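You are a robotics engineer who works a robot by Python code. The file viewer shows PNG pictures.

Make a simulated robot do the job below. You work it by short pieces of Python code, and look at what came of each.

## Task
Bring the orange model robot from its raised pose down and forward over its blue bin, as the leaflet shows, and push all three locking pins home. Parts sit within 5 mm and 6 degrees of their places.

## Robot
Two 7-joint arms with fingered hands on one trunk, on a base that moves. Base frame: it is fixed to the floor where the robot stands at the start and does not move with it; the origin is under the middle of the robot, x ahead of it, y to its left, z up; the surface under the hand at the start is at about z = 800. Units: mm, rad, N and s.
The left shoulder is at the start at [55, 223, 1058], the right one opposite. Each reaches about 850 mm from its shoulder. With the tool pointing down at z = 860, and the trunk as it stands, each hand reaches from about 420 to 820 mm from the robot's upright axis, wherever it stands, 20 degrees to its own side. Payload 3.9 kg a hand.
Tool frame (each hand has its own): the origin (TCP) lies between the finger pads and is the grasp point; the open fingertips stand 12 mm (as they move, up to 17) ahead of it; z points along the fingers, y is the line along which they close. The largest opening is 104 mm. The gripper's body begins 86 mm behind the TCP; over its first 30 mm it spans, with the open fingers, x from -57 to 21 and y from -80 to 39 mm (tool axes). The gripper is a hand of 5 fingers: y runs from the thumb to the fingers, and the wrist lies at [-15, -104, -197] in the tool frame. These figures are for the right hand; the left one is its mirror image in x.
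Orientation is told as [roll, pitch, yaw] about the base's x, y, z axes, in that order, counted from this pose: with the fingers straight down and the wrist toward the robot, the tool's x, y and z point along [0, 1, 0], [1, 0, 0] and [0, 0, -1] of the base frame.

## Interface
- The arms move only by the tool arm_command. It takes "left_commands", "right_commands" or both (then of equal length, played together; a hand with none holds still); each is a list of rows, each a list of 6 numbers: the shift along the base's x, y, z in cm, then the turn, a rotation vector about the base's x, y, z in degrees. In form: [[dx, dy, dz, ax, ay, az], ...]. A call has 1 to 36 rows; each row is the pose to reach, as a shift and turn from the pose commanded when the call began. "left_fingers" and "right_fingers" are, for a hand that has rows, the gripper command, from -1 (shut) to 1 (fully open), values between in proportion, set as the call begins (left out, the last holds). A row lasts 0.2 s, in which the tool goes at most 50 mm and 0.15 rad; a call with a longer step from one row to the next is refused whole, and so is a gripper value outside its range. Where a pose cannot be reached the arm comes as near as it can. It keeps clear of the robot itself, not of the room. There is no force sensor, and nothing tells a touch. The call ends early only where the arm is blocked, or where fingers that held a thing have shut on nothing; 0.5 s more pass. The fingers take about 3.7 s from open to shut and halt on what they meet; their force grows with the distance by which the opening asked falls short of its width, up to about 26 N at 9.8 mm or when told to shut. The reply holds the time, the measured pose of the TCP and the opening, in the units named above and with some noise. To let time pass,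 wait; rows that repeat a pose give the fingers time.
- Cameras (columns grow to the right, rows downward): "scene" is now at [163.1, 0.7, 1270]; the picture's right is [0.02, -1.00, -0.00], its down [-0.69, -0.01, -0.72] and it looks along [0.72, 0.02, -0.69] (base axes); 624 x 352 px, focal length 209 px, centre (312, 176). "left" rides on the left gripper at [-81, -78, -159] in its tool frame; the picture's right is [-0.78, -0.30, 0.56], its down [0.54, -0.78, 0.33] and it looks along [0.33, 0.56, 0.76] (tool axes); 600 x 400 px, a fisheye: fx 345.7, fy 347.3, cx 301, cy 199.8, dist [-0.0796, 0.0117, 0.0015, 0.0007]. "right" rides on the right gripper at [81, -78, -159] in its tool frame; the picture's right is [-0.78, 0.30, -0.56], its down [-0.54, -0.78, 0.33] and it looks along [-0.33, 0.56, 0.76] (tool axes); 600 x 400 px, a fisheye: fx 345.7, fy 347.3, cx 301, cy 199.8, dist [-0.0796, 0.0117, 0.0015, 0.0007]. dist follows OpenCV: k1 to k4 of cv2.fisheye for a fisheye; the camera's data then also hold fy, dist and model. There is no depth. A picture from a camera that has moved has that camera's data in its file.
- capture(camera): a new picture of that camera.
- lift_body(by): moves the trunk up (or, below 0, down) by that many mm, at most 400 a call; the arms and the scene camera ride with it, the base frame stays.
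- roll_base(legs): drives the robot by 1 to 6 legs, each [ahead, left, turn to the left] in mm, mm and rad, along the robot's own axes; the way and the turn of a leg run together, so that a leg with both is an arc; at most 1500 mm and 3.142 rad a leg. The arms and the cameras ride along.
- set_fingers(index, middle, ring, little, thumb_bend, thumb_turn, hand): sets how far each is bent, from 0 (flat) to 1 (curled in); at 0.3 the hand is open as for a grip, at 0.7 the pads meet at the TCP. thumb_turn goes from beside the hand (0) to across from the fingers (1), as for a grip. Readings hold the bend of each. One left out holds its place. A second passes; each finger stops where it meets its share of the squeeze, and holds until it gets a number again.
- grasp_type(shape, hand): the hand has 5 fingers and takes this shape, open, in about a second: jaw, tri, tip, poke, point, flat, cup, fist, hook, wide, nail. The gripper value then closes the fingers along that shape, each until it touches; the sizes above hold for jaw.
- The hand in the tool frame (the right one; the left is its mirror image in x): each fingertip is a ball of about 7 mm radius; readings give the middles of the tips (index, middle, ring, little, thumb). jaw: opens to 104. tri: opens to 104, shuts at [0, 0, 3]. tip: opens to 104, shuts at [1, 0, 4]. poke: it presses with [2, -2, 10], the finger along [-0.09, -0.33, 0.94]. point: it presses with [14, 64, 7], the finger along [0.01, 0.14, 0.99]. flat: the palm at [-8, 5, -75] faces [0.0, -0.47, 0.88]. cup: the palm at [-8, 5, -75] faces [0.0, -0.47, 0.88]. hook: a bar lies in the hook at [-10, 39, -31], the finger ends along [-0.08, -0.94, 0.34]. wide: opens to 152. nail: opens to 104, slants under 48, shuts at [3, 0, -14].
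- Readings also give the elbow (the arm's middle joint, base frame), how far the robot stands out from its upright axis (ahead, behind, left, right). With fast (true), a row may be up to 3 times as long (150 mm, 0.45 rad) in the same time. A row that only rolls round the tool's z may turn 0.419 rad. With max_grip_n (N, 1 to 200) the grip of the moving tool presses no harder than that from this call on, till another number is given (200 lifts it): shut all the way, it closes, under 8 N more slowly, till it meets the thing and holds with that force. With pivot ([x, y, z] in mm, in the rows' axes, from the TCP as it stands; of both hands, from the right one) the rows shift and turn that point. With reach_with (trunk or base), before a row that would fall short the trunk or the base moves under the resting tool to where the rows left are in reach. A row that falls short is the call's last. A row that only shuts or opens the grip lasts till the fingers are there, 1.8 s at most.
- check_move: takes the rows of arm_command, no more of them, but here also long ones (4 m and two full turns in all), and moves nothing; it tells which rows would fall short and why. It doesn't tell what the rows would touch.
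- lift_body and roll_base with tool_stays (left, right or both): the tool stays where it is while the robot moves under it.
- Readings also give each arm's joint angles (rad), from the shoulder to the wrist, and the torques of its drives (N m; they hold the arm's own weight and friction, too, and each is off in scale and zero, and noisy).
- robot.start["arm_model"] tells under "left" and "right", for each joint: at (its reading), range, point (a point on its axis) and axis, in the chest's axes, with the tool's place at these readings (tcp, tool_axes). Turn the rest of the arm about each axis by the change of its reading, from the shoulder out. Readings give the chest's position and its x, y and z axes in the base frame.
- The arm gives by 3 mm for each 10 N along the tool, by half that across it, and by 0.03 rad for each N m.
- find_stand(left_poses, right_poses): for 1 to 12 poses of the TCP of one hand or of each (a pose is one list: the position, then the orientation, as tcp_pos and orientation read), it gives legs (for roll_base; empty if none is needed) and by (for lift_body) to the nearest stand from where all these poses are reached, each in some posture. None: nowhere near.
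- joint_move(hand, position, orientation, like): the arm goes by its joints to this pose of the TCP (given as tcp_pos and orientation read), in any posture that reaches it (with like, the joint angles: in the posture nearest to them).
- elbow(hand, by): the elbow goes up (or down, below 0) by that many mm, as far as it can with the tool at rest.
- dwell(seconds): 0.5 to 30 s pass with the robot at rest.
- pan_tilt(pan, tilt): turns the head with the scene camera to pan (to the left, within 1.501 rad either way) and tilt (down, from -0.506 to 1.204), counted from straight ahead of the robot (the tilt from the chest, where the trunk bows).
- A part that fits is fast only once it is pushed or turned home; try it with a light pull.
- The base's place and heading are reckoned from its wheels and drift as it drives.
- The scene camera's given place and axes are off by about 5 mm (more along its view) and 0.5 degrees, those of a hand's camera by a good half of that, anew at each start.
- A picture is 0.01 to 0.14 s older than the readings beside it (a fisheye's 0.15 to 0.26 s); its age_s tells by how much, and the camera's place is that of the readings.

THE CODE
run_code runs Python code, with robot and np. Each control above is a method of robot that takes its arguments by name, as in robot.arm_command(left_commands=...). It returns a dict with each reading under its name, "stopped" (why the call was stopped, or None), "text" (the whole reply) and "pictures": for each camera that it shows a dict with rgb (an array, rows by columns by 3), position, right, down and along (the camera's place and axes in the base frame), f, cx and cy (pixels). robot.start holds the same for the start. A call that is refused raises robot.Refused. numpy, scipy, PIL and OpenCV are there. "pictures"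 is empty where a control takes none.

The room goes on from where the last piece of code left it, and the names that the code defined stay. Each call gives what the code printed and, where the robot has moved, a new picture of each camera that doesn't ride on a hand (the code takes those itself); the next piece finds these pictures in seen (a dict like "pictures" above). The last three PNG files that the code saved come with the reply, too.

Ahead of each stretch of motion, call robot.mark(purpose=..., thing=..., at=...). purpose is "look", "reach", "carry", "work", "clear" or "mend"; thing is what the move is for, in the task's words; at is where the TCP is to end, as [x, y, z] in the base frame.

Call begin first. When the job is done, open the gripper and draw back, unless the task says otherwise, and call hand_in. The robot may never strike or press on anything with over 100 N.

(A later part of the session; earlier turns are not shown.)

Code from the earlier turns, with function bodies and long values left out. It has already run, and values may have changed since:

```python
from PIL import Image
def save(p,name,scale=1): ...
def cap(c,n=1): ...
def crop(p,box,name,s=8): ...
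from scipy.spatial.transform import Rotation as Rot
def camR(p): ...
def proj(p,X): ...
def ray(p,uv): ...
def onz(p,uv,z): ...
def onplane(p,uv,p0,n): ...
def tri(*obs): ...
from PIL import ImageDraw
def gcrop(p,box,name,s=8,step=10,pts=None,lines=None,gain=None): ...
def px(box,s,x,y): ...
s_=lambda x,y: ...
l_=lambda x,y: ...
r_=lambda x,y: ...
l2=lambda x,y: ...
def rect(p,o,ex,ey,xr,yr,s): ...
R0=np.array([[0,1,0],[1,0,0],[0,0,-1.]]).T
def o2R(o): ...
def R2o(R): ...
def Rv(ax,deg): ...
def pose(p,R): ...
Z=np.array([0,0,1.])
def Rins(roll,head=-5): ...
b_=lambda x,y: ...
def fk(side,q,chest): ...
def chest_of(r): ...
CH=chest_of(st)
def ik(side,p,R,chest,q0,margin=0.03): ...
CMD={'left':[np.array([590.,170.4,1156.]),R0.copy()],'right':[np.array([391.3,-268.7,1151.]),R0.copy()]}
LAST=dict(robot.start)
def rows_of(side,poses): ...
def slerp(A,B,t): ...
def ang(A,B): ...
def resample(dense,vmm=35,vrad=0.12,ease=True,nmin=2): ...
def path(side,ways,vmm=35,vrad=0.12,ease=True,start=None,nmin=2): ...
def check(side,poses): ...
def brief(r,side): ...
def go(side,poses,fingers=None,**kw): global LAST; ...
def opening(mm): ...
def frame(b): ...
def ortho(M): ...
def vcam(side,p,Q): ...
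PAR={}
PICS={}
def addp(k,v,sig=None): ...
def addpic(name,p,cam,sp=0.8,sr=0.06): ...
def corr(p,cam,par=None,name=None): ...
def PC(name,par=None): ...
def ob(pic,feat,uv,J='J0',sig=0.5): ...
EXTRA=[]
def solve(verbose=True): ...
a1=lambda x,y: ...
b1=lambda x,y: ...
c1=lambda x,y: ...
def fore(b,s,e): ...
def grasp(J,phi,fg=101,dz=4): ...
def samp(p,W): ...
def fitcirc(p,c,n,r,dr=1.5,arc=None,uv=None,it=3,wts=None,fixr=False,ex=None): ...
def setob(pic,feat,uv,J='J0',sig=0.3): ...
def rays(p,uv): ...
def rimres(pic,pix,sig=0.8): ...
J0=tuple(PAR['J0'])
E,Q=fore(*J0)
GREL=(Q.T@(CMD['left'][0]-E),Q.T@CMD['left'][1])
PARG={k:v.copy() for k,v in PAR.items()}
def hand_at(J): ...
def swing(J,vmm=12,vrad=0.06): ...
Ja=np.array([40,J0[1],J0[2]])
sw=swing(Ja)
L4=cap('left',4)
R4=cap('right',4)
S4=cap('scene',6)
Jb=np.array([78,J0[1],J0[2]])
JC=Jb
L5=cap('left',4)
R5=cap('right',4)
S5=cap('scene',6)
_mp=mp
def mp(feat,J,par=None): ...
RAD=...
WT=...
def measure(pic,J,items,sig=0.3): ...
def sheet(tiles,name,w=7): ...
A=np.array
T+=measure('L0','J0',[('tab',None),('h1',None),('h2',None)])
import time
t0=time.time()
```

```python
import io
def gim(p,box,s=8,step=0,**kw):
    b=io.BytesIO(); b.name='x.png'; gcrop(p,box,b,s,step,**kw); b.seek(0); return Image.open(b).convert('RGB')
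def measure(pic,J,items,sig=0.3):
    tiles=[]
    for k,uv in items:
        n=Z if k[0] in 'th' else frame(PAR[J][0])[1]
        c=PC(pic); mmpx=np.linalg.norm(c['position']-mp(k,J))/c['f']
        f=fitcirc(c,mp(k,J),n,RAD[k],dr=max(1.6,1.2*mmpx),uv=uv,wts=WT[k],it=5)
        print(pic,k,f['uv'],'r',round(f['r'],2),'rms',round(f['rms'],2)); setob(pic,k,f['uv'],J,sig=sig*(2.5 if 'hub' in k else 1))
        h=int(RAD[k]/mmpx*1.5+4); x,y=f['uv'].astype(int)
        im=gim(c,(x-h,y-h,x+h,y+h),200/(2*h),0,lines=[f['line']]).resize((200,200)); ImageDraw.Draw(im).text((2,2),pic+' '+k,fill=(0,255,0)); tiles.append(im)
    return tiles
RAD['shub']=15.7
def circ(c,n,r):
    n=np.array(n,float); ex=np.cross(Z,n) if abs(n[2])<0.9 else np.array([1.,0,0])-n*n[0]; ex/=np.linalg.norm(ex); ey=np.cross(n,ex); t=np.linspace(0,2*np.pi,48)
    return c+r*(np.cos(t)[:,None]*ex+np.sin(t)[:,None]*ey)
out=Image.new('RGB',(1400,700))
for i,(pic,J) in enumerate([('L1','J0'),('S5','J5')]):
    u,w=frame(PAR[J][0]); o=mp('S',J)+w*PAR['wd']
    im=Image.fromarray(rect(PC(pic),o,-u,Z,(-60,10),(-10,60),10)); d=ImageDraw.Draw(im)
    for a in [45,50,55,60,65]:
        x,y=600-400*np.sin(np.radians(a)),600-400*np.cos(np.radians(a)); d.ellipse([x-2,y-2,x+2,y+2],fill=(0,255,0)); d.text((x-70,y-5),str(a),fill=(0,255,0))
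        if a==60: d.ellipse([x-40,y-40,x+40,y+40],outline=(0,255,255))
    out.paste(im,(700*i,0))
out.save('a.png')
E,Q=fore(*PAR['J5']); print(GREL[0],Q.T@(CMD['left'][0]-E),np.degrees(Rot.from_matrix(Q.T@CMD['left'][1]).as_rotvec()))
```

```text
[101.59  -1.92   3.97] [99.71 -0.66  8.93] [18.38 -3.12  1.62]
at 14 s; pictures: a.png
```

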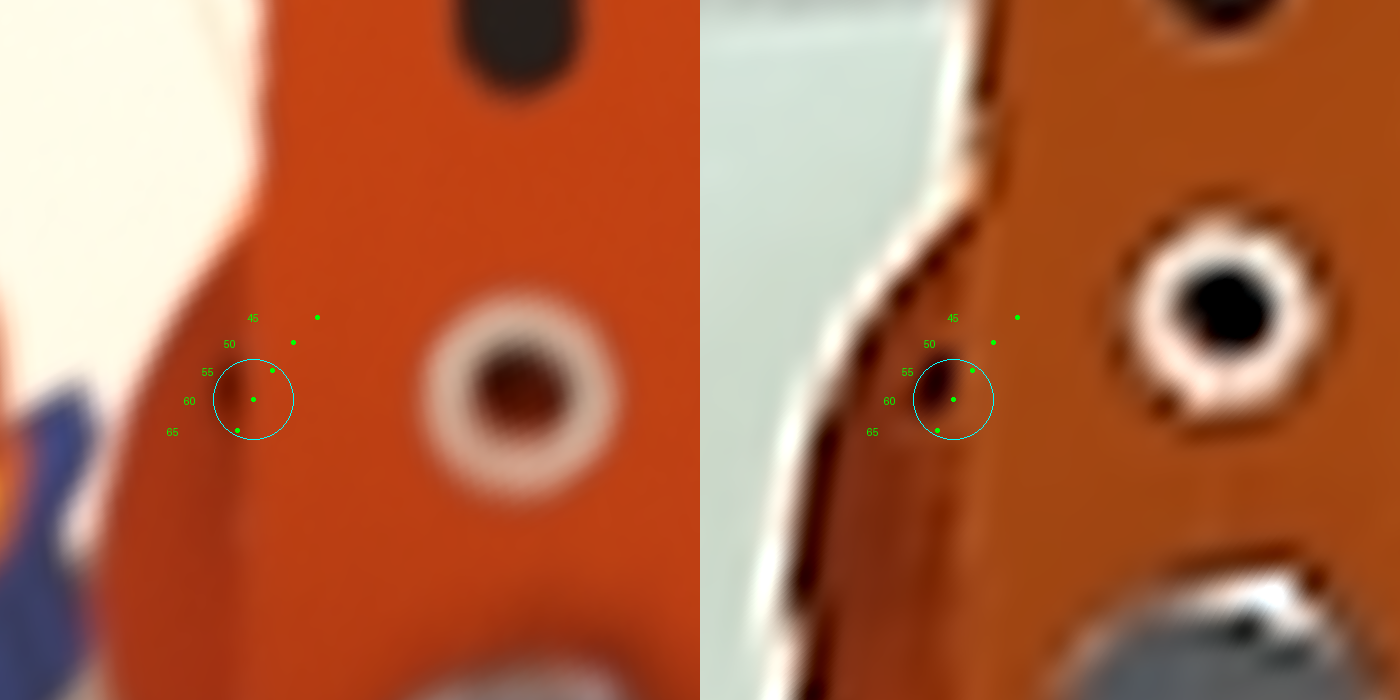

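```python
def rebase(J):
    global GREL,PARG,JC
    PARG={k:v.copy() for k,v in PAR.items()}; JC=np.array(PAR[J] if isinstance(J,str) else J,float).copy()
    E,Q=fore(*JC); GREL=(Q.T@(CMD['left'][0]-E),Q.T@CMD['left'][1])
rebase('J5')
Jc=np.array([84.5,56.5,49.5])
sw=swing(Jc,16,0.06); print(len(sw),check('left',sw).split('\n')[0])
robot.mark(purpose='work',thing="orange model robot",at=[float(a) for a in hand_at(Jc)[0]])
r=go('left',sw); JC=Jc
L6=cap('left',4); R6=cap('right',4); S6=cap('scene',6)
gcrop(corr(L6,'left'),(0,0,600,400),'a.png',2.5,50,pts=[mp(k,JC) for k in['ehub','ering','e1','e2','ct','cb']])
gcrop(corr(R6,'right'),(0,0,160,110),'b.png',7,10,pts=[mp(k,JC) for k in['tab','h1','h0','shub']])
gcrop(corr(S6,'scene'),(150,40,350,200),'c.png',7,10,pts=[mp(k,JC) for k in['tab','h1','shub','sring','ering','ehub']])
```

```text
14 every row is in reach
t 17.3 stopped None | tcp [ 661.9  315.4 1016.2] err [-1.19 -1.   -0.71] rot err deg [ 0.24 -0.11 -0.07] w 16.1
  q [0.592, 0.323, 0.075, 1.852, 0.056, -0.482, 1.103] tau [12.35, 7.42, 6.34, 5.95, -0.76, 0.91, 0.37] elbow [201.2, 328.5, 785.5] chest [15.4, -2.0, 1064.0]
  tips [[-7.0, 12.0, 2.6], [10.8, 12.1, 2.5], [26.9, 16.0, -1.6], [42.4, 34.9, -12.2], [-0.2, -15.9, 2.8]] bend [0.67, 0.67, 0.65, 0.5, 0.62, 1.0]
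at 17 s; pictures: scene, a.png, b.png, c.png
```

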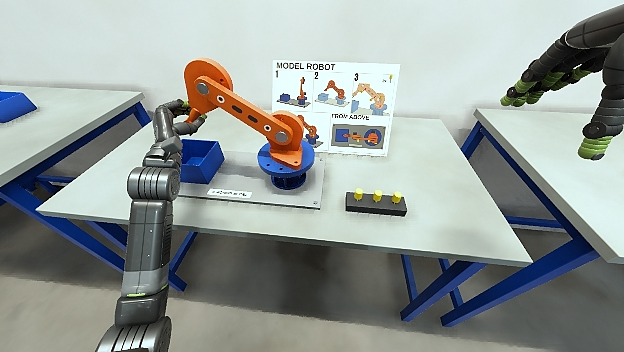

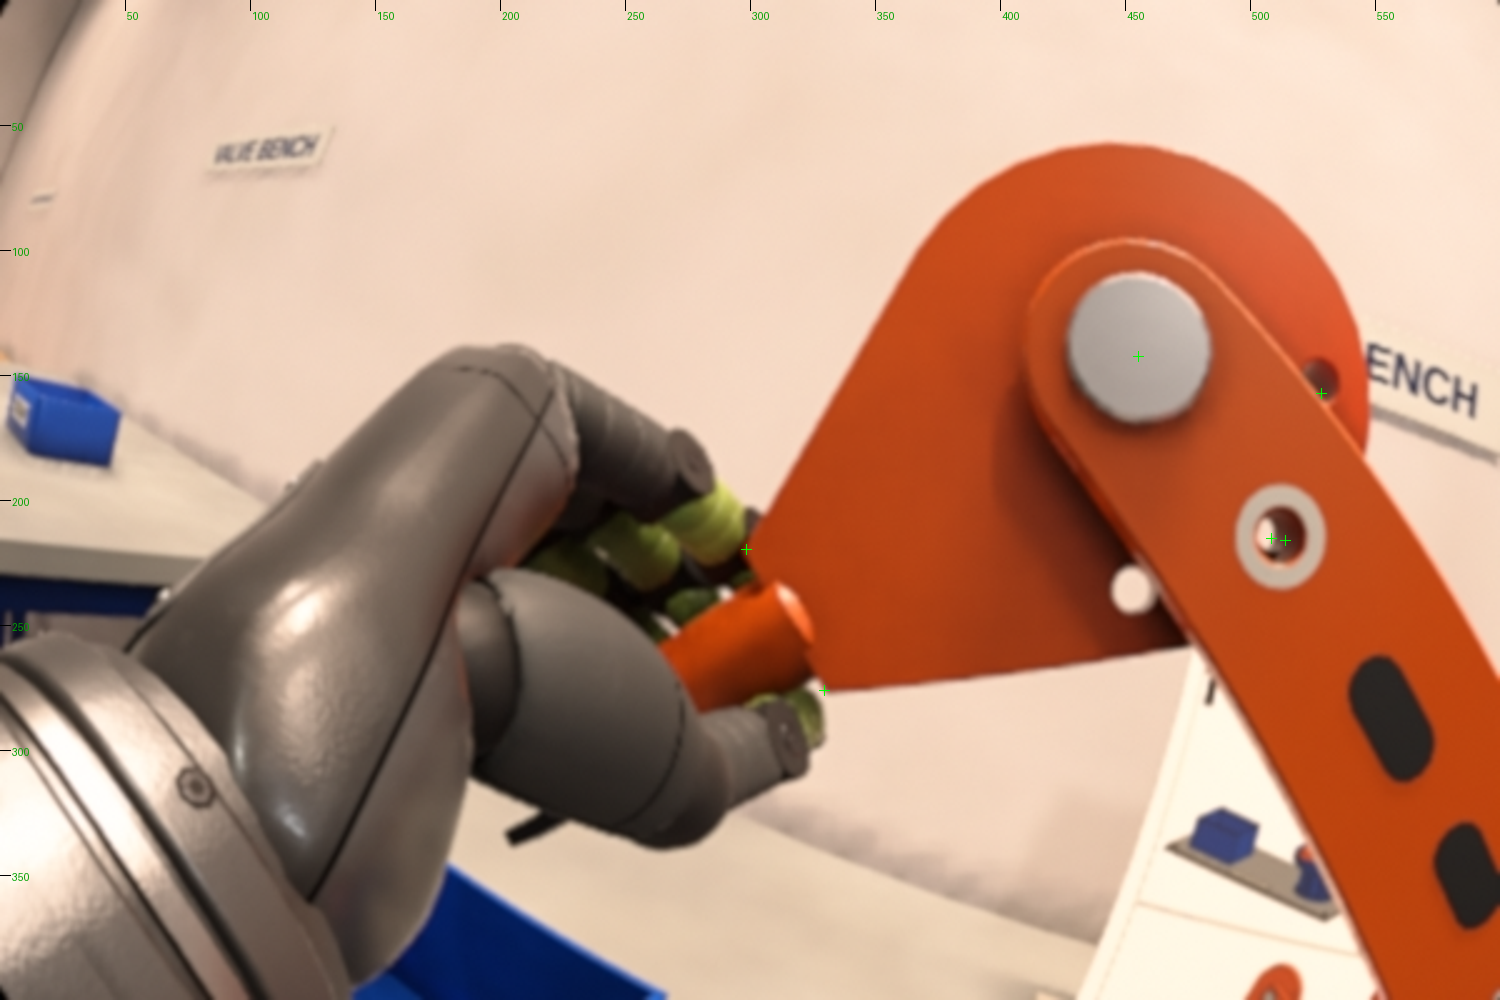

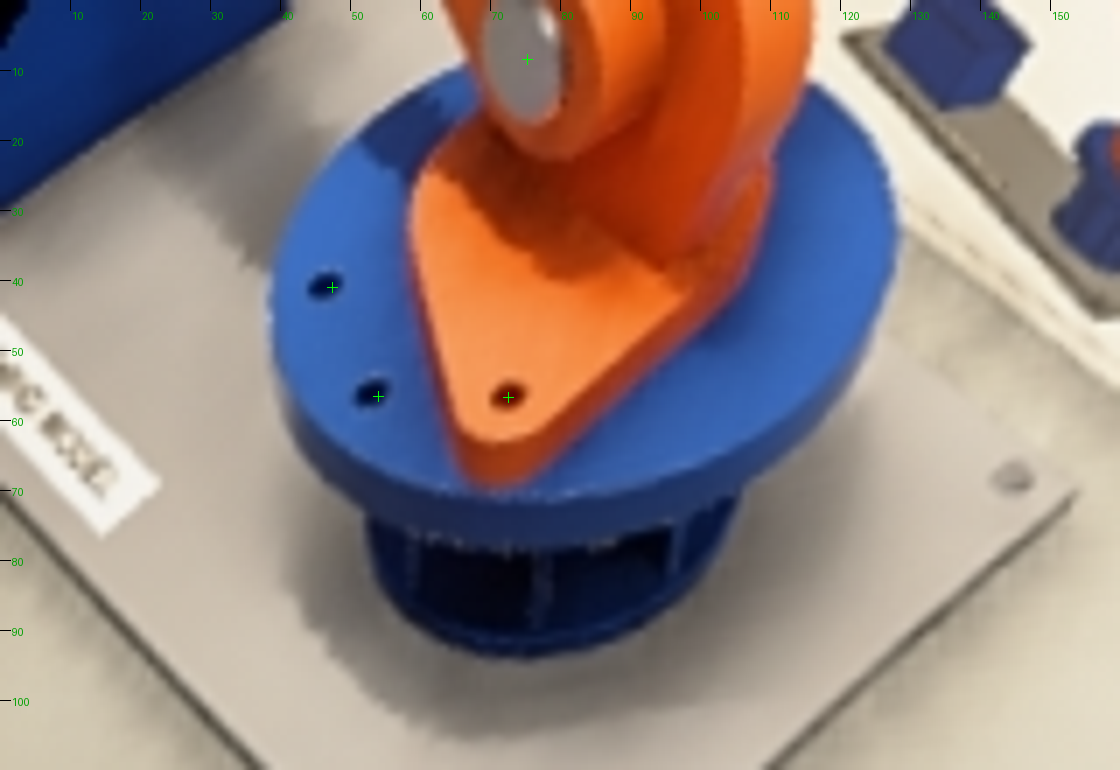

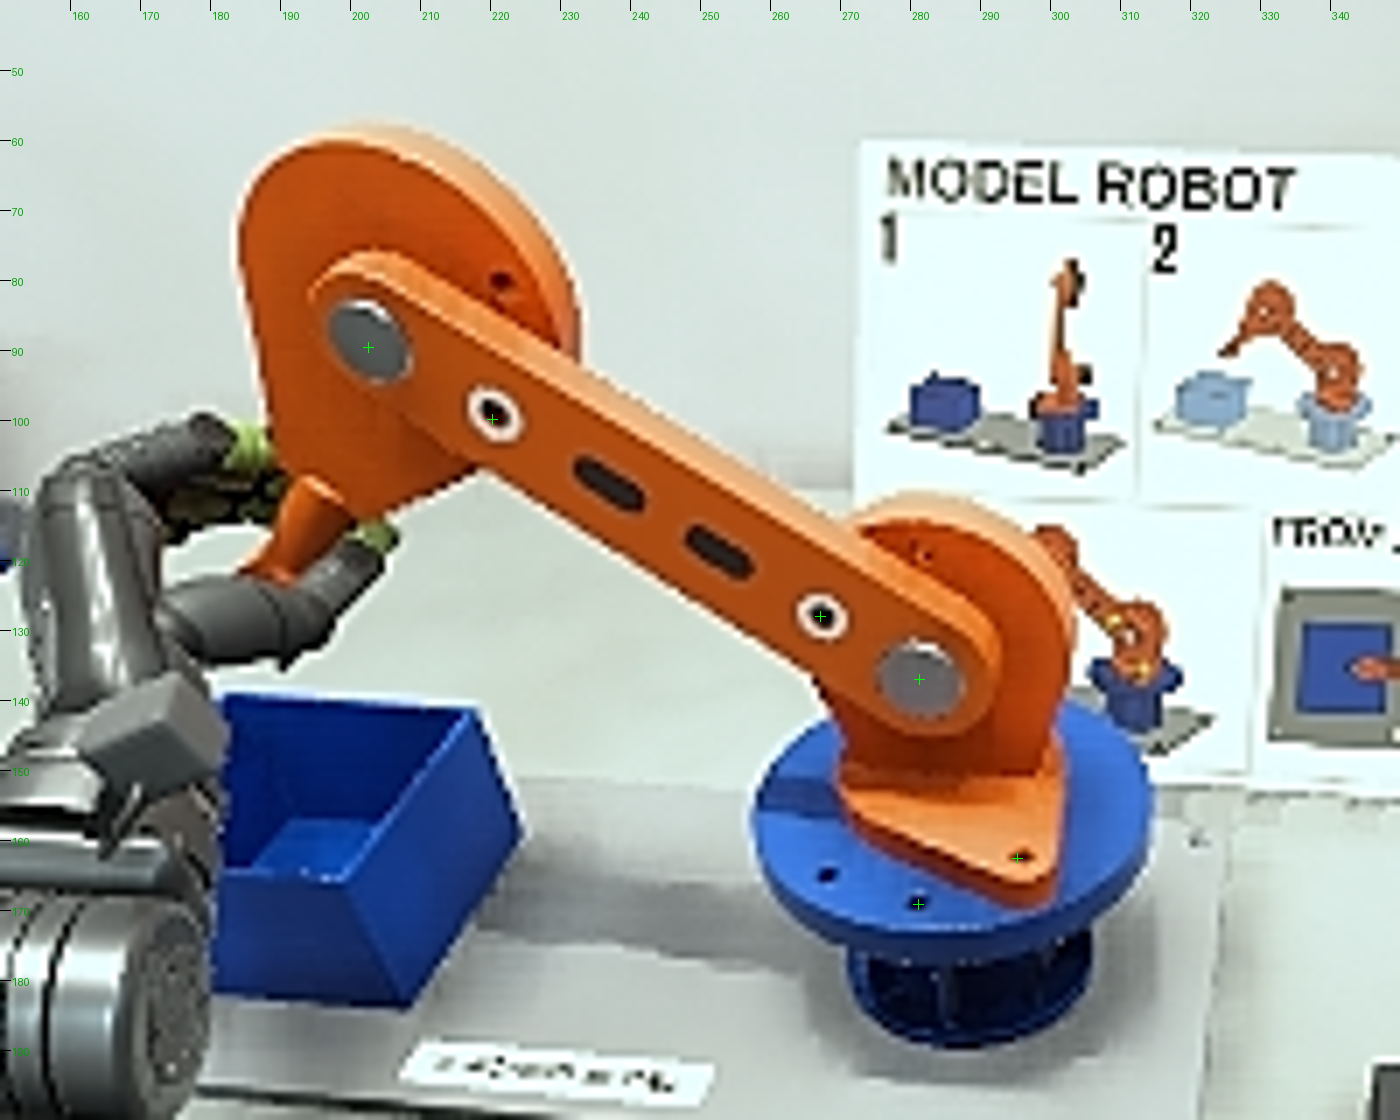

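```python
def mp(feat,J,par=None):
    P=par or PAR
    if feat=='h0': a=np.radians(P['a0'][0]); return np.r_[P['C'],0]+[P['rb'][0]*np.cos(a),P['rb'][0]*np.sin(a),P['zd'][0]]
    if feat=='e0': return _mp('e1',J,{**P,'ae1':P['ae0']})
    if feat=='s0': return _mp('s1',J,{**P,'as1':P['as0']})
    if feat in('slot1','slot2'):
        a,b=_mp('sring',J,P),_mp('ering',J,P); return a+(b-a)*P['t'+feat][0]
    return _mp(feat,J,par)
addp('ae0',55); addp('as0',0,3); addp('tslot1',1/3,.05); addp('tslot2',2/3,.05)
def slot(pic,J,k,sig=0.4):
    c=PC(pic); u,w=frame(PAR[J][0]); o=mp(k,J); a=mp('ering',J)-mp('sring',J); a/=np.linalg.norm(a); b=np.cross(w,a)
    for _ in range(3):
        I=rect(c,o,a,b,(-18,18),(-11,11),4)[...,0].astype(float); hi=np.percentile(I,80); lo=np.percentile(I,10)
        m=np.clip((0.75*hi+0.25*lo-I)/(0.5*(hi-lo)),0,1); yy,xx=np.mgrid[:m.shape[0],:m.shape[1]]
        o=o+a*((m*(xx+.5)).sum()/m.sum()/4-18)+b*(11-(m*(yy+.5)).sum()/m.sum()/4)
    setob(pic,k,proj(c,o)[0],J,sig)
addpic('L6',L6,'left'); addpic('R6',R6,'right'); addpic('S6',S6,'scene'); addp('J6',JC)
T=measure('L6','J6',[('ehub',A([1139,347])/2.5),('ering',A([1280,537])/2.5)])
T+=measure('L6','J6',[('e0',A([1133,589])/2.5)],0.6)
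T+=measure('R6','J6',[('tab',A([507,396])/7),('h1',A([372,393])/7),('h0',A([324,286])/7)])
T+=measure('S6','J6',[(k,None) for k in['tab','h1','h0','shub','sring','ering','ehub']],0.35)
sheet(T,'a.png')
for pic,J,ks in [('L1','J0',(1,2)),('L2','J0',(2,)),('L4','J4',(2,)),('L5','J5',(2,)),('S5','J5',(1,2)),('S6','J6',(1,2)),('L6','J6',(2,))]:
    for k in ks: slot(pic,J,'slot%d'%k)
ob('L6','cb',A([823,691])/2.5,'J6',0.8); ob('S6','leafTL',px((150,40),7,860,140),sig=0.7)
EXTRA.append(lambda P,c:np.array([(P['ae2'][0]-2*P['ae1'][0]+P['ae0'][0])/0.5,(90+P['J0'][1]-P['J0'][2]-P['ae0'][0])/0.5]))
sd=solve()
j=PAR['J6']; print('misalign base',j[0]+PAR['at']-PAR['a2'],'sh',j[1]-60,'el',90+j[1]-j[2]-PAR['ae1'])
u,w=frame(j[0]); er=mp('ering','J6'); e1=mp('e1','J6')
gcrop(PC('L6'),(485,185,540,245),'b.png',18,5,lines=[circ(er-w*16,w,3.7),circ(e1,w,4),circ(e1-w*20,w,4)])
```

```text
L6 ehub [455.95 138.46] r 13.17 rms 0.14
L6 ering [512.65 214.64] r 8.65 rms 0.03
L6 e0 [454.67 234.76] r 5.38 rms 0.33
R6 tab [72.58 56.6 ] r 3.77 rms 0.22
R6 h1 [53.12 56.16] r 3.78 rms 0.17
R6 h0 [46.41 40.86] r 4.0 rms 0.11
S6 tab [296.17 162.43] r 3.24 rms 0.4
S6 h1 [281.05 169.11] r 3.12 rms 0.33
S6 h0 [268.12 165.19] r 3.07 rms 0.51
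S6 shub [281.46 137.1 ] r 15.91 rms 0.25
S6 sring [267.48 128.12] r 8.61 rms 0.21
S6 ering [220.69  99.28] r 8.54 rms 0.24
S6 ehub [202.91  88.89] r 13.02 rms 0.31
cost 78.4 dof 211
m_scene [-0.99 -0.72 -9.84  0.19  0.3   0.56] +- [1.96 2.31 2.42 0.22 0.19 0.17]
m_left [ 0.61 -1.04 -0.63 -0.03  0.04  0.18] +- [1.19 1.08 1.05 0.13 0.13 0.12]
m_right [ 1.83  2.29 -6.25  0.1  -0.08  0.01] +- [2.03 2.11 2.16 0.21 0.19 0.16]
C [632.22  88.68] +- [0.95 0.91]
zs [979.39] +- [1.24]
du [0.07] +- [0.27]
LU [202.73] +- [1.11]
wf [27.26] +- [0.8]
wh [2.04] +- [0.59]
wd [7.79] +- [0.88]
rs [40.92] +- [0.49]
re [40.62] +- [0.28]
rb [66.87] +- [0.43]
zd [904.66] +- [1.7]
zt [921.66] +- [1.63]
at [124.35] +- [0.4]
a1 [174.8] +- [0.24]
a2 [210.17] +- [0.32]
Rd [81.96] +- [0.47]
LF [136.67] +- [2.81]
ww [16.93] +- [1.97]
ae1 [100.3] +- [0.3]
ae2 [144.87] +- [0.38]
wm1 [-37.] +- [10.]
wm2 [-68.] +- [10.]
J0 [15.11  0.32 35.42] +- [0.4  0.17 0.25]
corner [85.03 16.63] +- [0.68 0.32]
p_screwFR [529.52   1.66 812.21] +- [1.43 1.3  2.95]
p_cornerFR [514.11 -11.2  808.09] +- [1.42 1.32 2.96]
p_screwBR [719.55 -14.74 812.21] +- [2.39 1.58 2.97]
p_cornerBR [730.89 -29.85 808.1 ] +- [2.07 1.64 2.97]
p_screwFL [572.6 484.3 812.2] +- [1.94 3.25 2.96]
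p_pin1 [ 532.77 -113.86  861.6 ] +- [1.36 1.6  2.19]
p_pin2 [ 528.24 -163.55  861.6 ] +- [1.41 1.8  2.19]
p_pin3 [ 523.99 -213.79  861.59] +- [1.47 2.04 2.2 ]
p_leafBR [ 751.82 -250.47  805.77] +- [2.4  2.7  3.41]
p_leafTR [ 904.03 -264.46 1065.67] +- [6.41 2.72 2.13]
p_fa_TL [823.21 -54.38 894.94] +- [2.64 1.65 2.76]
p_fa_TR [ 806.29 -237.92  894.94] +- [2.7  2.54 2.76]
p_fa_BR [ 767.26 -234.41  826.24] +- [2.15 2.53 2.86]
p_fa_BL [783.47 -50.61 826.24] +- [2.24 1.65 2.87]
p_leafTL [ 943.04  158.11 1065.66] +- [5.56 1.72 2.12]
as1 [58.] +- [10.]
p_signBL [1142.44  305.44 1249.6 ] +- [11.46  2.76  2.54]
J4 [41.42  0.32 36.13] +- [0.55 0.22 0.39]
a0 [139.45] +- [0.35]
J5 [80.93  0.35 36.37] +- [0.47 0.18 0.32]
ae0 [55.6] +- [0.4]
as0 [0.] +- [3.]
tslot1 [0.33] +- [0.]
tslot2 [0.67] +- [0.]
J6 [85.49 54.92 50.72] +- [0.36 0.24 0.4 ]
  big L4 signBL [2.84 0.06]
misalign base [-0.32] sh -5.083521478639696 el [-6.1]
at 17 s; pictures: a.png, b.png
```

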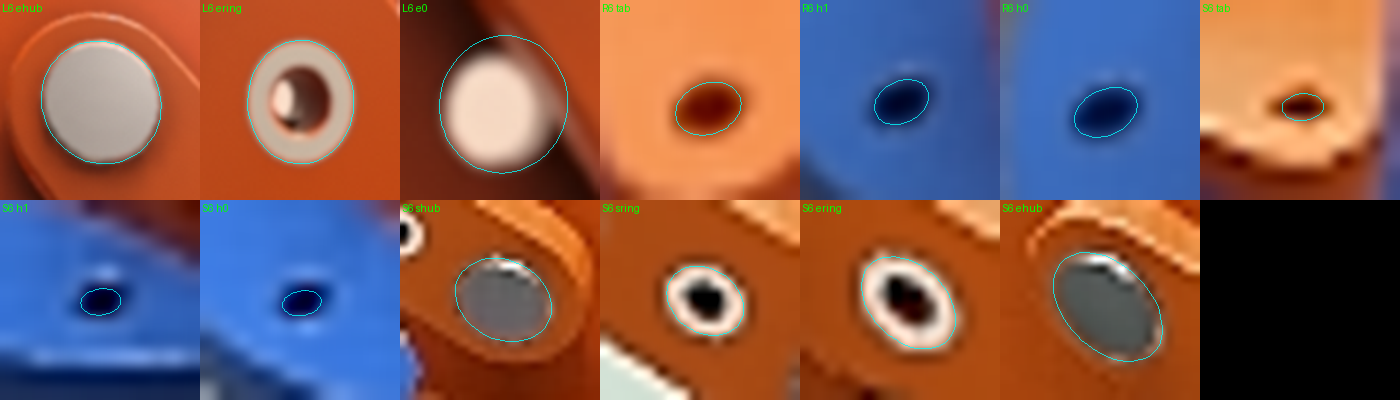

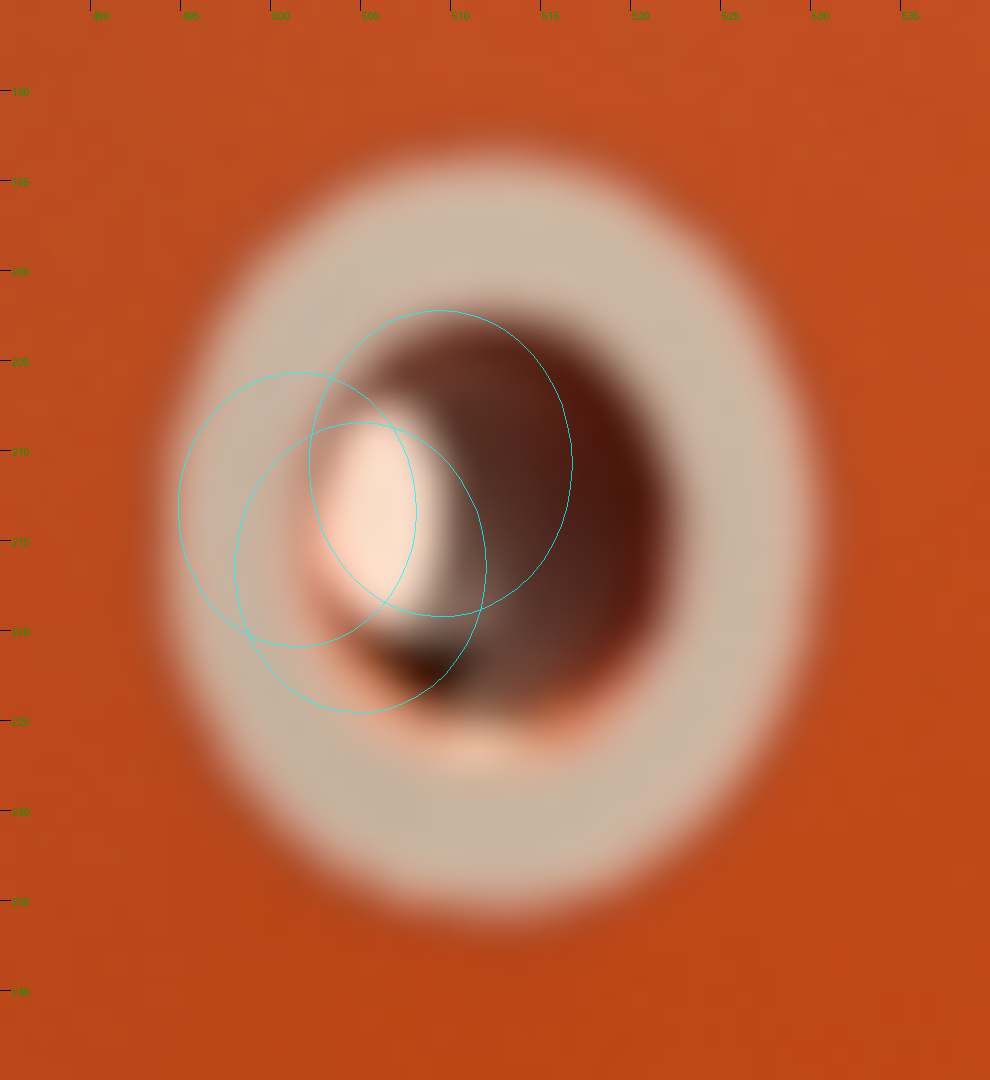

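```python
def arcfit(pic,J,k,uv,arc,r=4.2,wts=(0,-1,-1),sig=0.5,dr=1.5):
    c=PC(pic); w=frame(PAR[J][0])[1]
    f=fitcirc(c,mp(k,J),w,r,dr=dr,uv=uv,arc=arc,wts=wts,it=5); setob(pic,k,f['uv'],J,sig); print(pic,k,f['uv'],f['r'],f['rms']); return f
f=arcfit('L6','J6','e0',A([1131,589])/2.5,None,r=3.8,dr=1)
sd=solve(False); j=PAR['J6']; print(j,'misalign base',j[0]+PAR['at']-PAR['a2'],'sh',j[1]-60,'el',90+j[1]-j[2]-PAR['ae1'])
rebase('J6')
Jd=A([85.7,59.6,49.8])
sw=swing(Jd,6,0.03)
robot.mark(purpose='work',thing="orange model robot",at=[float(a) for a in hand_at(Jd)[0]])
r=go('left',sw); JC=Jd
L7=cap('left',6); R7=cap('right',4); S7=cap('scene',6)
addpic('L7',L7,'left'); addpic('R7',R7,'right'); addpic('S7',S7,'scene'); addp('J7',JC)
gcrop(corr(L7,'left'),(400,90,600,390),'a.png',4.5,10,pts=[mp(k,JC) for k in['ehub','ering','e0','e2','slot2']])
gcrop(corr(S7,'scene'),(150,40,350,200),'c.png',7,10,pts=[mp(k,JC) for k in['tab','h1','shub','sring','ering','ehub','s0']])
```

```text
L6 e0 [453.09 236.1 ] 4.183537517589947 0.2424151485026142
cost 71.8 dof 211
  big L4 signBL [2.85 0.08]
[85.49 55.04 50.54] misalign base [-0.37] sh -4.962152144267584 el [-5.71]
t 18.6 stopped None | tcp [ 663.2  326.  1004. ] err [ 0.2  -0.2  -0.17] rot err deg [ 0.28  0.16 -0.07] w 16.1
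  q [0.569, 0.34, 0.082, 1.831, 0.066, -0.442, 1.098] tau [11.65, 7.45, 6.17, 5.17, -0.72, 1.0, 0.32] elbow [198.0, 333.9, 782.0] chest [15.2, -2.0, 1064.0]
  tips [[-7.0, 12.0, 2.6], [10.8, 12.1, 2.5], [26.9, 16.0, -1.6], [43.6, 34.0, -12.1], [-0.2, -15.9, 2.8]] bend [0.67, 0.67, 0.65, 0.51, 0.62, 1.0]
at 19 s; pictures: scene, a.png, c.png
```

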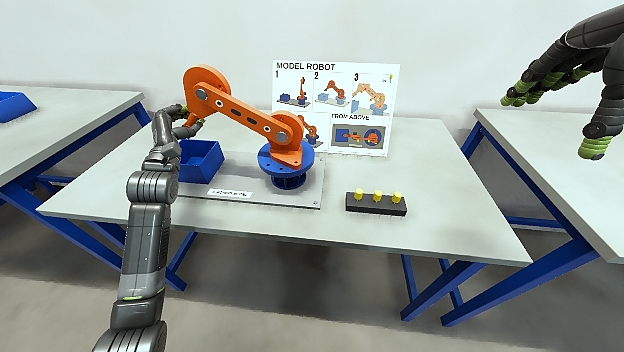

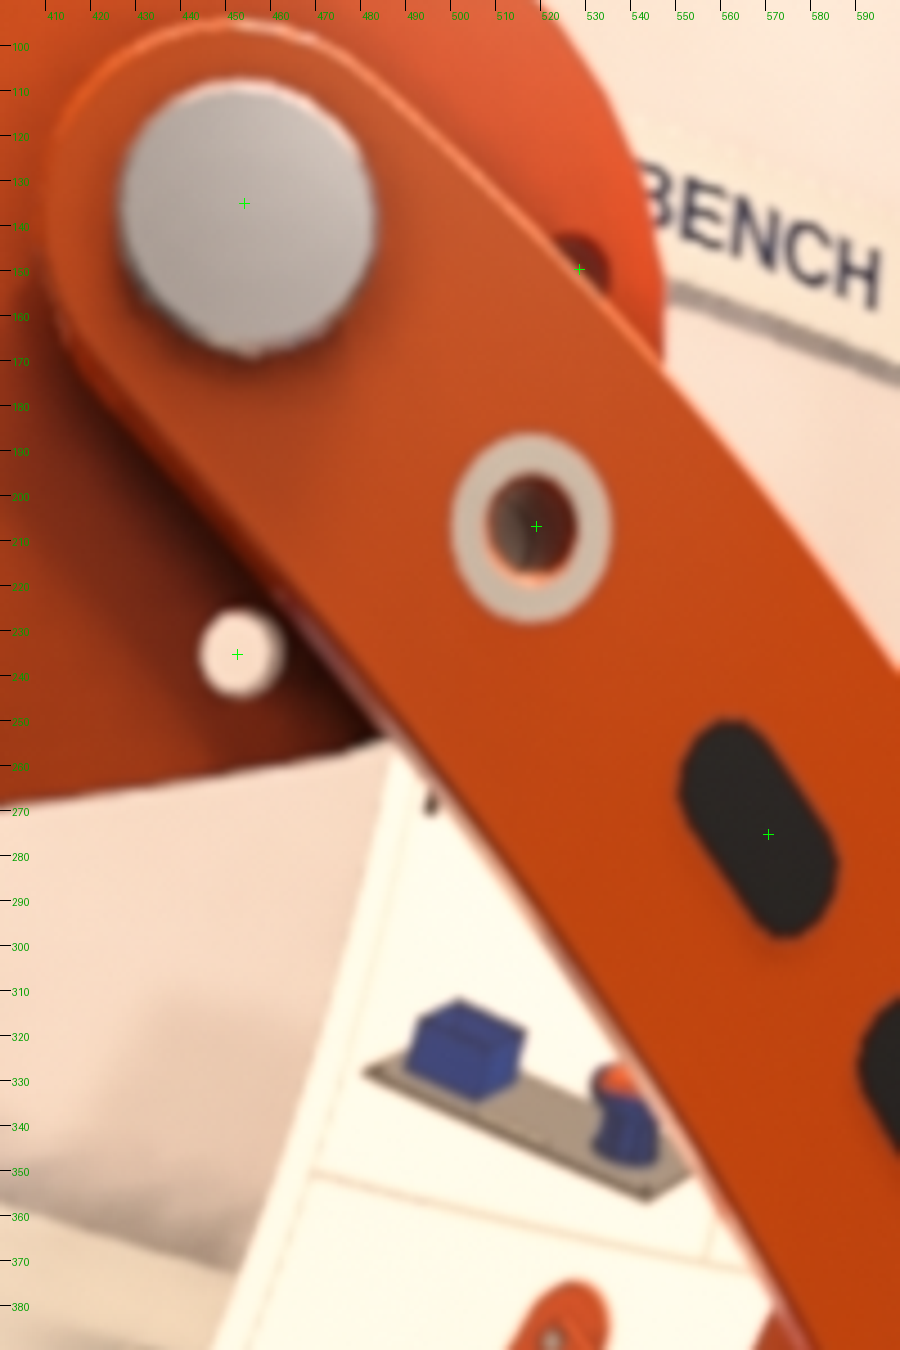

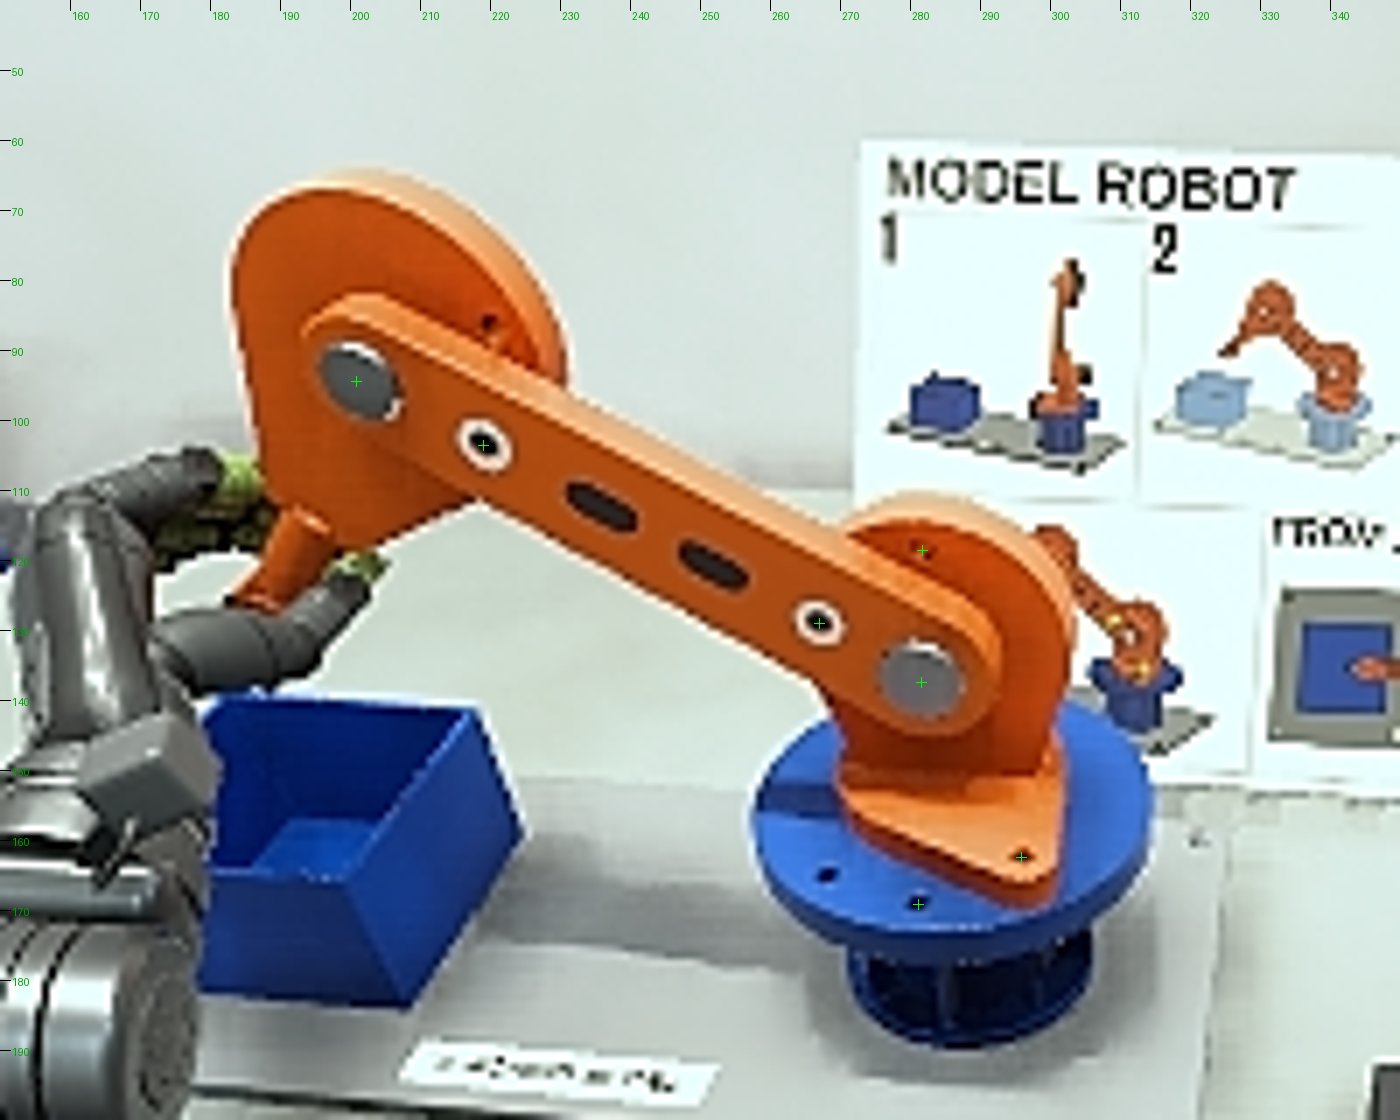

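```python
T=measure('L7','J7',[('ehub',px((400,90),4.5,248,218)),('ering',px((400,90),4.5,532,528))])
f=arcfit('L7','J7','e0',px((400,90),4.5,240,653),None,r=3.8,dr=1)
T+=measure('R7','J7',[('tab',A([507,396])/7),('h1',A([372,393])/7),('h0',A([324,286])/7)])
T+=measure('S7','J7',[(k,None) for k in['tab','h1','h0','shub','sring','ering','ehub']],0.35)
slot('L7','J7','slot2'); slot('S7','J7','slot1'); slot('S7','J7','slot2')
sd=solve(False)
def report(J):
    j=PAR[J]; print(J,j,'misalign base',j[0]+PAR['at']-PAR['a2'],'sh',round(j[1]-60,2),'el',90+j[1]-j[2]-PAR['ae1'],'| from start',j[0]-PAR['J0'][0],j[1]-PAR['J0'][1],(j[1]-j[2])-(PAR['J0'][1]-PAR['J0'][2]))
    print({k:mp(k,J).round(1).tolist() for k in['tab','sring','ering']})
report('J7'); print(PAR['LU'],PAR['m_scene'],PAR['m_right'],PAR['m_left'])
def toolcam(side,p):
    c=vcam(side,np.zeros(3),np.eye(3)); c['rgb']=p['rgb']; return corr(c,side)
tc=toolcam('left',L7)
im=Image.fromarray(rect(tc,[-10,0,0],A([0,0,1.]),A([0,1.,0]),(-110,30),(-70,70),7)); d=ImageDraw.Draw(im)
for a in range(-100,31,10):
    for b in range(-60,61,10): x,y=(a+110)*7,(70-b)*7; d.ellipse([x-1,y-1,x+1,y+1],fill=(0,255,0) if a and b else (255,255,255))
im.save('a.png')
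print(np.array([PAR['d_'+n] for n in PICS]),list(PICS))
```

```text
L7 ehub [455.3  137.49] r 12.93 rms 0.14
L7 ering [518.48 207.36] r 8.57 rms 0.04
L7 e0 [453.28 235.2 ] 4.200052280793696 0.08100140485018988
R7 tab [73.01 56.4 ] r 3.8 rms 0.12
R7 h1 [53.25 56.11] r 3.8 rms 0.17
R7 h0 [46.59 40.86] r 4.02 rms 0.15
S7 tab [296.17 162.37] r 3.36 rms 0.26
S7 h1 [281.07 169.11] r 3.2 rms 0.33
S7 h0 [268.11 165.2 ] r 3.14 rms 0.5
S7 shub [281.53 137.14] r 16.0 rms 0.29
S7 sring [267.04 129.05] r 8.5 rms 0.24
S7 ering [219.29 103.6 ] r 8.56 rms 0.18
S7 ehub [201.52  94.62] r 12.93 rms 0.29
cost 79.2 dof 240
  big L4 signBL [2.84 0.07]
J7 [85.23 59.63 49.73] misalign base [-0.31] sh -0.37 el [-0.36] | from start 70.21854946907753 59.31121994038483 45.00047972490196
{'tab': [574.5, 55.7, 922.1], 'sring': [608.3, 126.3, 1000.4], 'ering': [617.0, 230.4, 1061.6]}
[202.35] [-1.41 -0.91 -9.38  0.16  0.3   0.55] [ 1.71  2.04 -6.04  0.08 -0.09 -0.02] [ 0.17 -1.14 -0.34 -0.04  0.02  0.19]
[[ 0.11  0.2   0.4   0.02 -0.    0.  ]
 [ 0.38  0.12  0.27 -0.01  0.   -0.01]
 [-0.24  0.47 -0.52  0.01  0.02  0.02]
 [-1.09  0.15  0.94  0.01  0.04  0.03]
 [ 0.32 -0.04 -0.41 -0.    0.   -0.01]
 [-0.67  0.81  0.18  0.01 -0.02 -0.03]
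 [-0.29 -0.14 -0.23 -0.02  0.02  0.  ]
 [ 0.    0.   -0.    0.   -0.    0.  ]
 [ 0.41 -0.09  0.13 -0.02 -0.01 -0.01]
 [-0.11 -0.43 -0.47 -0.03  0.02 -0.01]
 [-0.22 -0.14 -0.33 -0.01  0.    0.01]
 [ 1.09 -1.04 -0.43  0.   -0.01  0.03]
 [ 0.53  0.13  0.57  0.02 -0.04 -0.01]
 [ 0.05 -0.05 -0.06 -0.   -0.   -0.  ]
 [-0.46 -0.11 -0.63  0.   -0.    0.  ]
 [ 0.31  0.17  0.46  0.02 -0.03 -0.01]
 [ 0.   -0.05 -0.1  -0.    0.   -0.  ]] ['S0', 'L0', 'R0', 'L1', 'L2', 'L4', 'R4', 'S4', 'L5', 'R5', 'S5', 'L6', 'R6', 'S6', 'L7', 'R7', 'S7']
at 19 s; pictures: a.png
```

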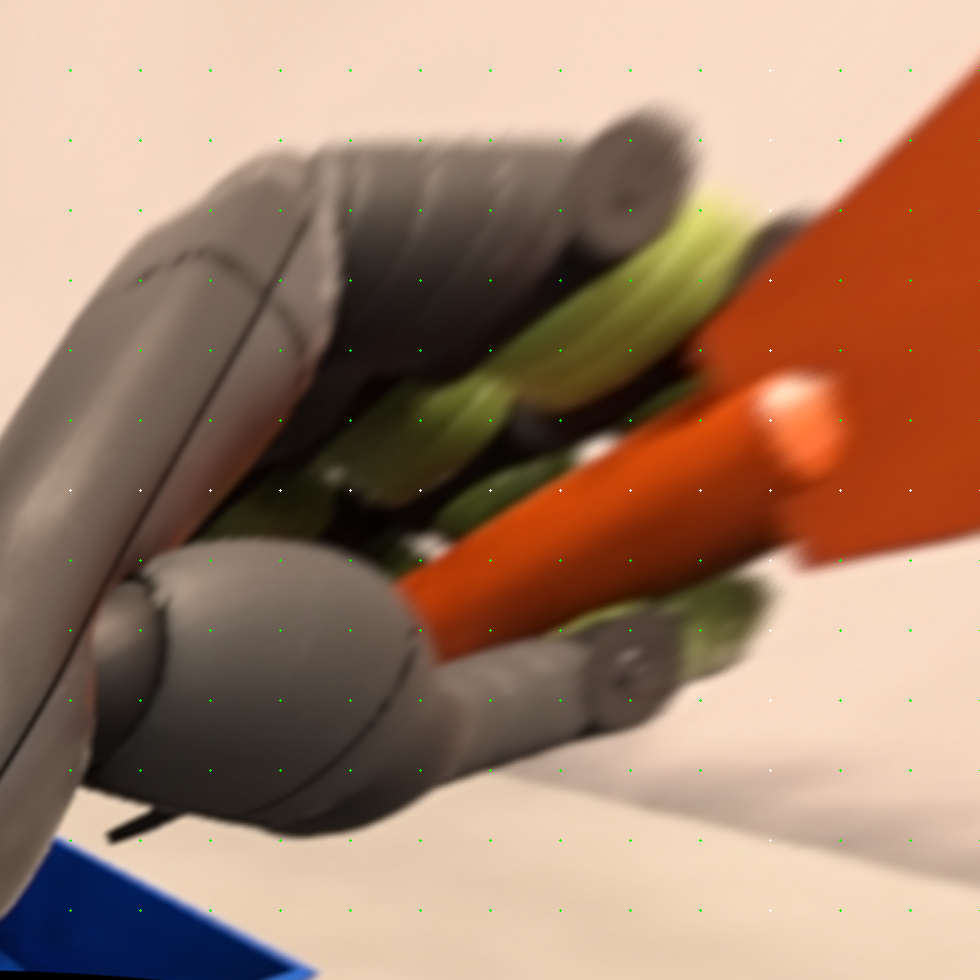

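```python
JF='J7'; u,w=frame(PAR[JF][0])
pin3=PAR['p_pin3']; 
def Ry_(y): return Rv(Z,y)@R0
for yaw in [0,-15,-25,-40]:
    ps=[(pin3+Z*60,Ry_(-5)),(pin3-Z*8,Ry_(-5)),(pin3+Z*60,Ry_(-5)),(mp('tab',JF)+Z*70,Ry_(yaw)),(mp('tab',JF)+Z*15,Ry_(yaw))]
    print(yaw,check('right',ps).split('\n')[0])
    q=np.array(LAST['right_joint angles'])
    for p,Q in ps: q,e=ik('right',p,Q,CH,q)
    print('   ',q,e,fk('right',q,CH)[2][[3,5]].round().tolist())
for roll in [0,-30,-45,-60,-75,-90]:
    for k in ['sring','ering']:
        Q=Rins(roll,PAR[JF][0]-90)
        ps=[(PAR['p_pin2']+Z*60,Ry_(20)),(mp(k,JF)+w*90,Q),(mp(k,JF)+w*15,Q)]
        print(roll,k,check('right',ps).split('\n')[0])
        q=np.array(LAST['right_joint angles'])
        for p,Q in path('right',ps): q,e=ik('right',p,Q,CH,q)
        print('   ',q,round(e,1),fk('right',q,CH)[2][[3,5]].round().tolist())
```

```text
0 right hand would fall short: row 4, 5 (row 4: joint 1, 2 at its end (1 is at the shoulder); short by 158.0 mm and 0.035 rad; another posture of the arm reaches the last pose; with reach_with the robot looks for a place from which the rows are in reach)
    [-1.12  2.54  1.39  1.91  1.1  -0.97  1.47] 109.13868032520735 [[325.0, -393.0, 1135.0], [431.0, -110.0, 1113.0]]
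-15 right hand would fall short: row 4, 5 (row 4: joint 1, 2 at its end (1 is at the shoulder); short by 169.0 mm and 0.105 rad; another posture of the arm reaches the last pose; with reach_with the robot looks for a place from which the rows are in reach)
    [-1.12  2.54  1.41  1.93  1.1  -1.08  1.69] 125.02379063825911 [[325.0, -393.0, 1135.0], [425.0, -108.0, 1116.0]]
-25 right hand would fall short: row 4, 5 (row 4: joint 1, 2 at its end (1 is at the shoulder); short by 175.0 mm and 0.209 rad; another posture of the arm reaches the last pose; with reach_with the robot looks for a place from which the rows are in reach)
    [-1.12  2.54  1.42  1.94  1.12 -1.15  1.83] 136.28459902986697 [[325.0, -393.0, 1135.0], [423.0, -107.0, 1118.0]]
-40 right hand would fall short: row 4, 5 (row 4: joint 1, 2 at its end (1 is at the shoulder); short by 184.0 mm and 0.401 rad; another posture of the arm reaches the last pose; with reach_with the robot looks for a place from which the rows are in reach)
    [-1.12  2.54  1.43  1.94  1.17 -1.24  2.03] 153.41187116648152 [[325.0, -393.0, 1136.0], [422.0, -107.0, 1123.0]]
0 sring right hand would fall short: row 2, 3 (row 2: joint 1, 2 at its end (1 is at the shoulder); short by 190.0 mm and 1.012 rad; another posture of the arm reaches the last pose; with reach_with the robot looks for a place from which the rows are in reach)
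    [-1.12  2.54  1.09  2.11 -0.56 -1.13  1.99] 189.0 [[325.0, -395.0, 1129.0], [382.0, -119.0, 1017.0]]
0 ering right hand would fall short: row 2, 3 (row 2: joint 1, 2 at its end (1 is at the shoulder); short by 297.0 mm and 1.134 rad; no clear posture reaches the last pose from here; it does with the base 71.0 mm ahead and 71.0 to the left; it does with the tool turned by [0.017, 0.192, 0.192] rad about the base axes; with reach_with the robot looks for a place from which the rows are in reach)
    [-1.12  2.54  1.27  2.07 -0.51 -0.9   1.91] 251.6 [[325.0, -394.0, 1133.0], [392.0, -105.0, 1068.0]]
-30 sring right hand would fall short: row 2, 3 (row 2: joint 1, 2 at its end (1 is at the shoulder); short by 190.0 mm and 0.977 rad; another posture of the arm reaches the last pose; with reach_with the robot looks for a place from which the rows are in reach)
    [-1.12  2.54  1.11  2.08 -0.63 -0.93  1.59] 157.1 [[325.0, -395.0, 1129.0], [391.0, -120.0, 1021.0]]
-30 ering right hand would fall short: row 2, 3 (row 2: joint 1, 2 at its end (1 is at the shoulder); short by 300.0 mm and 1.117 rad; another posture of the arm reaches the last pose; with reach_with the robot looks for a place from which the rows are in reach)
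    [-1.12  2.54  1.29  2.04 -0.56 -0.71  1.52] 223.9 [[325.0, -394.0, 1133.0], [399.0, -106.0, 1074.0]]
-45 sring right hand would fall short: row 2, 3 (row 2: joint 1, 2 at its end (1 is at the shoulder); short by 191.0 mm and 0.995 rad; another posture of the arm reaches the last pose; with reach_with the robot looks for a place from which the rows are in reach)
    [-1.12  2.54  1.13  2.07 -0.6  -0.82  1.37] 142.7 [[325.0, -395.0, 1130.0], [395.0, -118.0, 1027.0]]
-45 ering right hand would fall short: row 2, 3 (row 2: joint 1, 2 at its end (1 is at the shoulder); short by 303.0 mm and 1.152 rad; another posture of the arm reaches the last pose; with reach_with the robot looks for a place from which the rows are in reach)
    [-1.12  2.54  1.31  2.03 -0.53 -0.61  1.3 ] 212.6 [[325.0, -394.0, 1133.0], [402.0, -106.0, 1080.0]]
-60 sring right hand would fall short: row 2, 3 (row 2: joint 1, 2 at its end (1 is at the shoulder); short by 193.0 mm and 1.047 rad; another posture of the arm reaches the last pose; with reach_with the robot looks for a place from which the rows are in reach)
    [-1.12  2.54  1.15  2.06 -0.53 -0.71  1.11] 130.7 [[325.0, -395.0, 1130.0], [398.0, -116.0, 1035.0]]
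-60 ering right hand would fall short: row 2, 3 (row 2: joint 1, 2 at its end (1 is at the shoulder); short by 307.0 mm and 1.204 rad; another posture of the arm reaches the last pose; with reach_with the robot looks for a place from which the rows are in reach)
    [-1.12  2.54  1.33  2.02 -0.44 -0.52  1.04] 203.9 [[325.0, -394.0, 1134.0], [404.0, -105.0, 1086.0]]
-75 sring right hand would fall short: row 2, 3 (row 2: joint 1, 2 at its end (1 is at the shoulder); short by 196.0 mm and 1.117 rad; another posture of the arm reaches the last pose; with reach_with the robot looks for a place from which the rows are in reach)
    [-1.12  2.54  1.19  2.05 -0.39 -0.61  0.81] 122.2 [[325.0, -394.0, 1131.0], [400.0, -113.0, 1046.0]]
-75 ering right hand would fall short: row 2, 3 (row 2: joint 1, 2 at its end (1 is at the shoulder); short by 311.0 mm and 1.292 rad; another posture of the arm reaches the last pose; with reach_with the robot looks for a place from which the rows are in reach)
    [-1.12  2.54  1.35  2.01 -0.28 -0.43  0.72] 198.6 [[325.0, -394.0, 1134.0], [406.0, -104.0, 1094.0]]
-90 sring right hand would fall short: row 2, 3 (row 2: joint 1, 2 at its end (1 is at the shoulder); short by 201.0 mm and 1.222 rad; another posture of the arm reaches the last pose; with reach_with the robot looks for a place from which the rows are in reach)
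    [-1.12  2.54  1.23  2.04 -0.17 -0.54  0.44] 118.0 [[325.0, -394.0, 1132.0], [401.0, -110.0, 1057.0]]
-90 ering right hand would fall short: row 2, 3 (row 2: joint 1, 2 at its end (1 is at the shoulder); short by 316.0 mm and 1.396 rad; another posture of the arm reaches the last pose; with reach_with the robot looks for a place from which the rows are in reach)
    [-1.12  2.54  1.38  2.   -0.04 -0.38  0.31] 197.0 [[325.0, -393.0, 1135.0], [406.0, -103.0, 1102.0]]
at 19 s; pictures: scene
```

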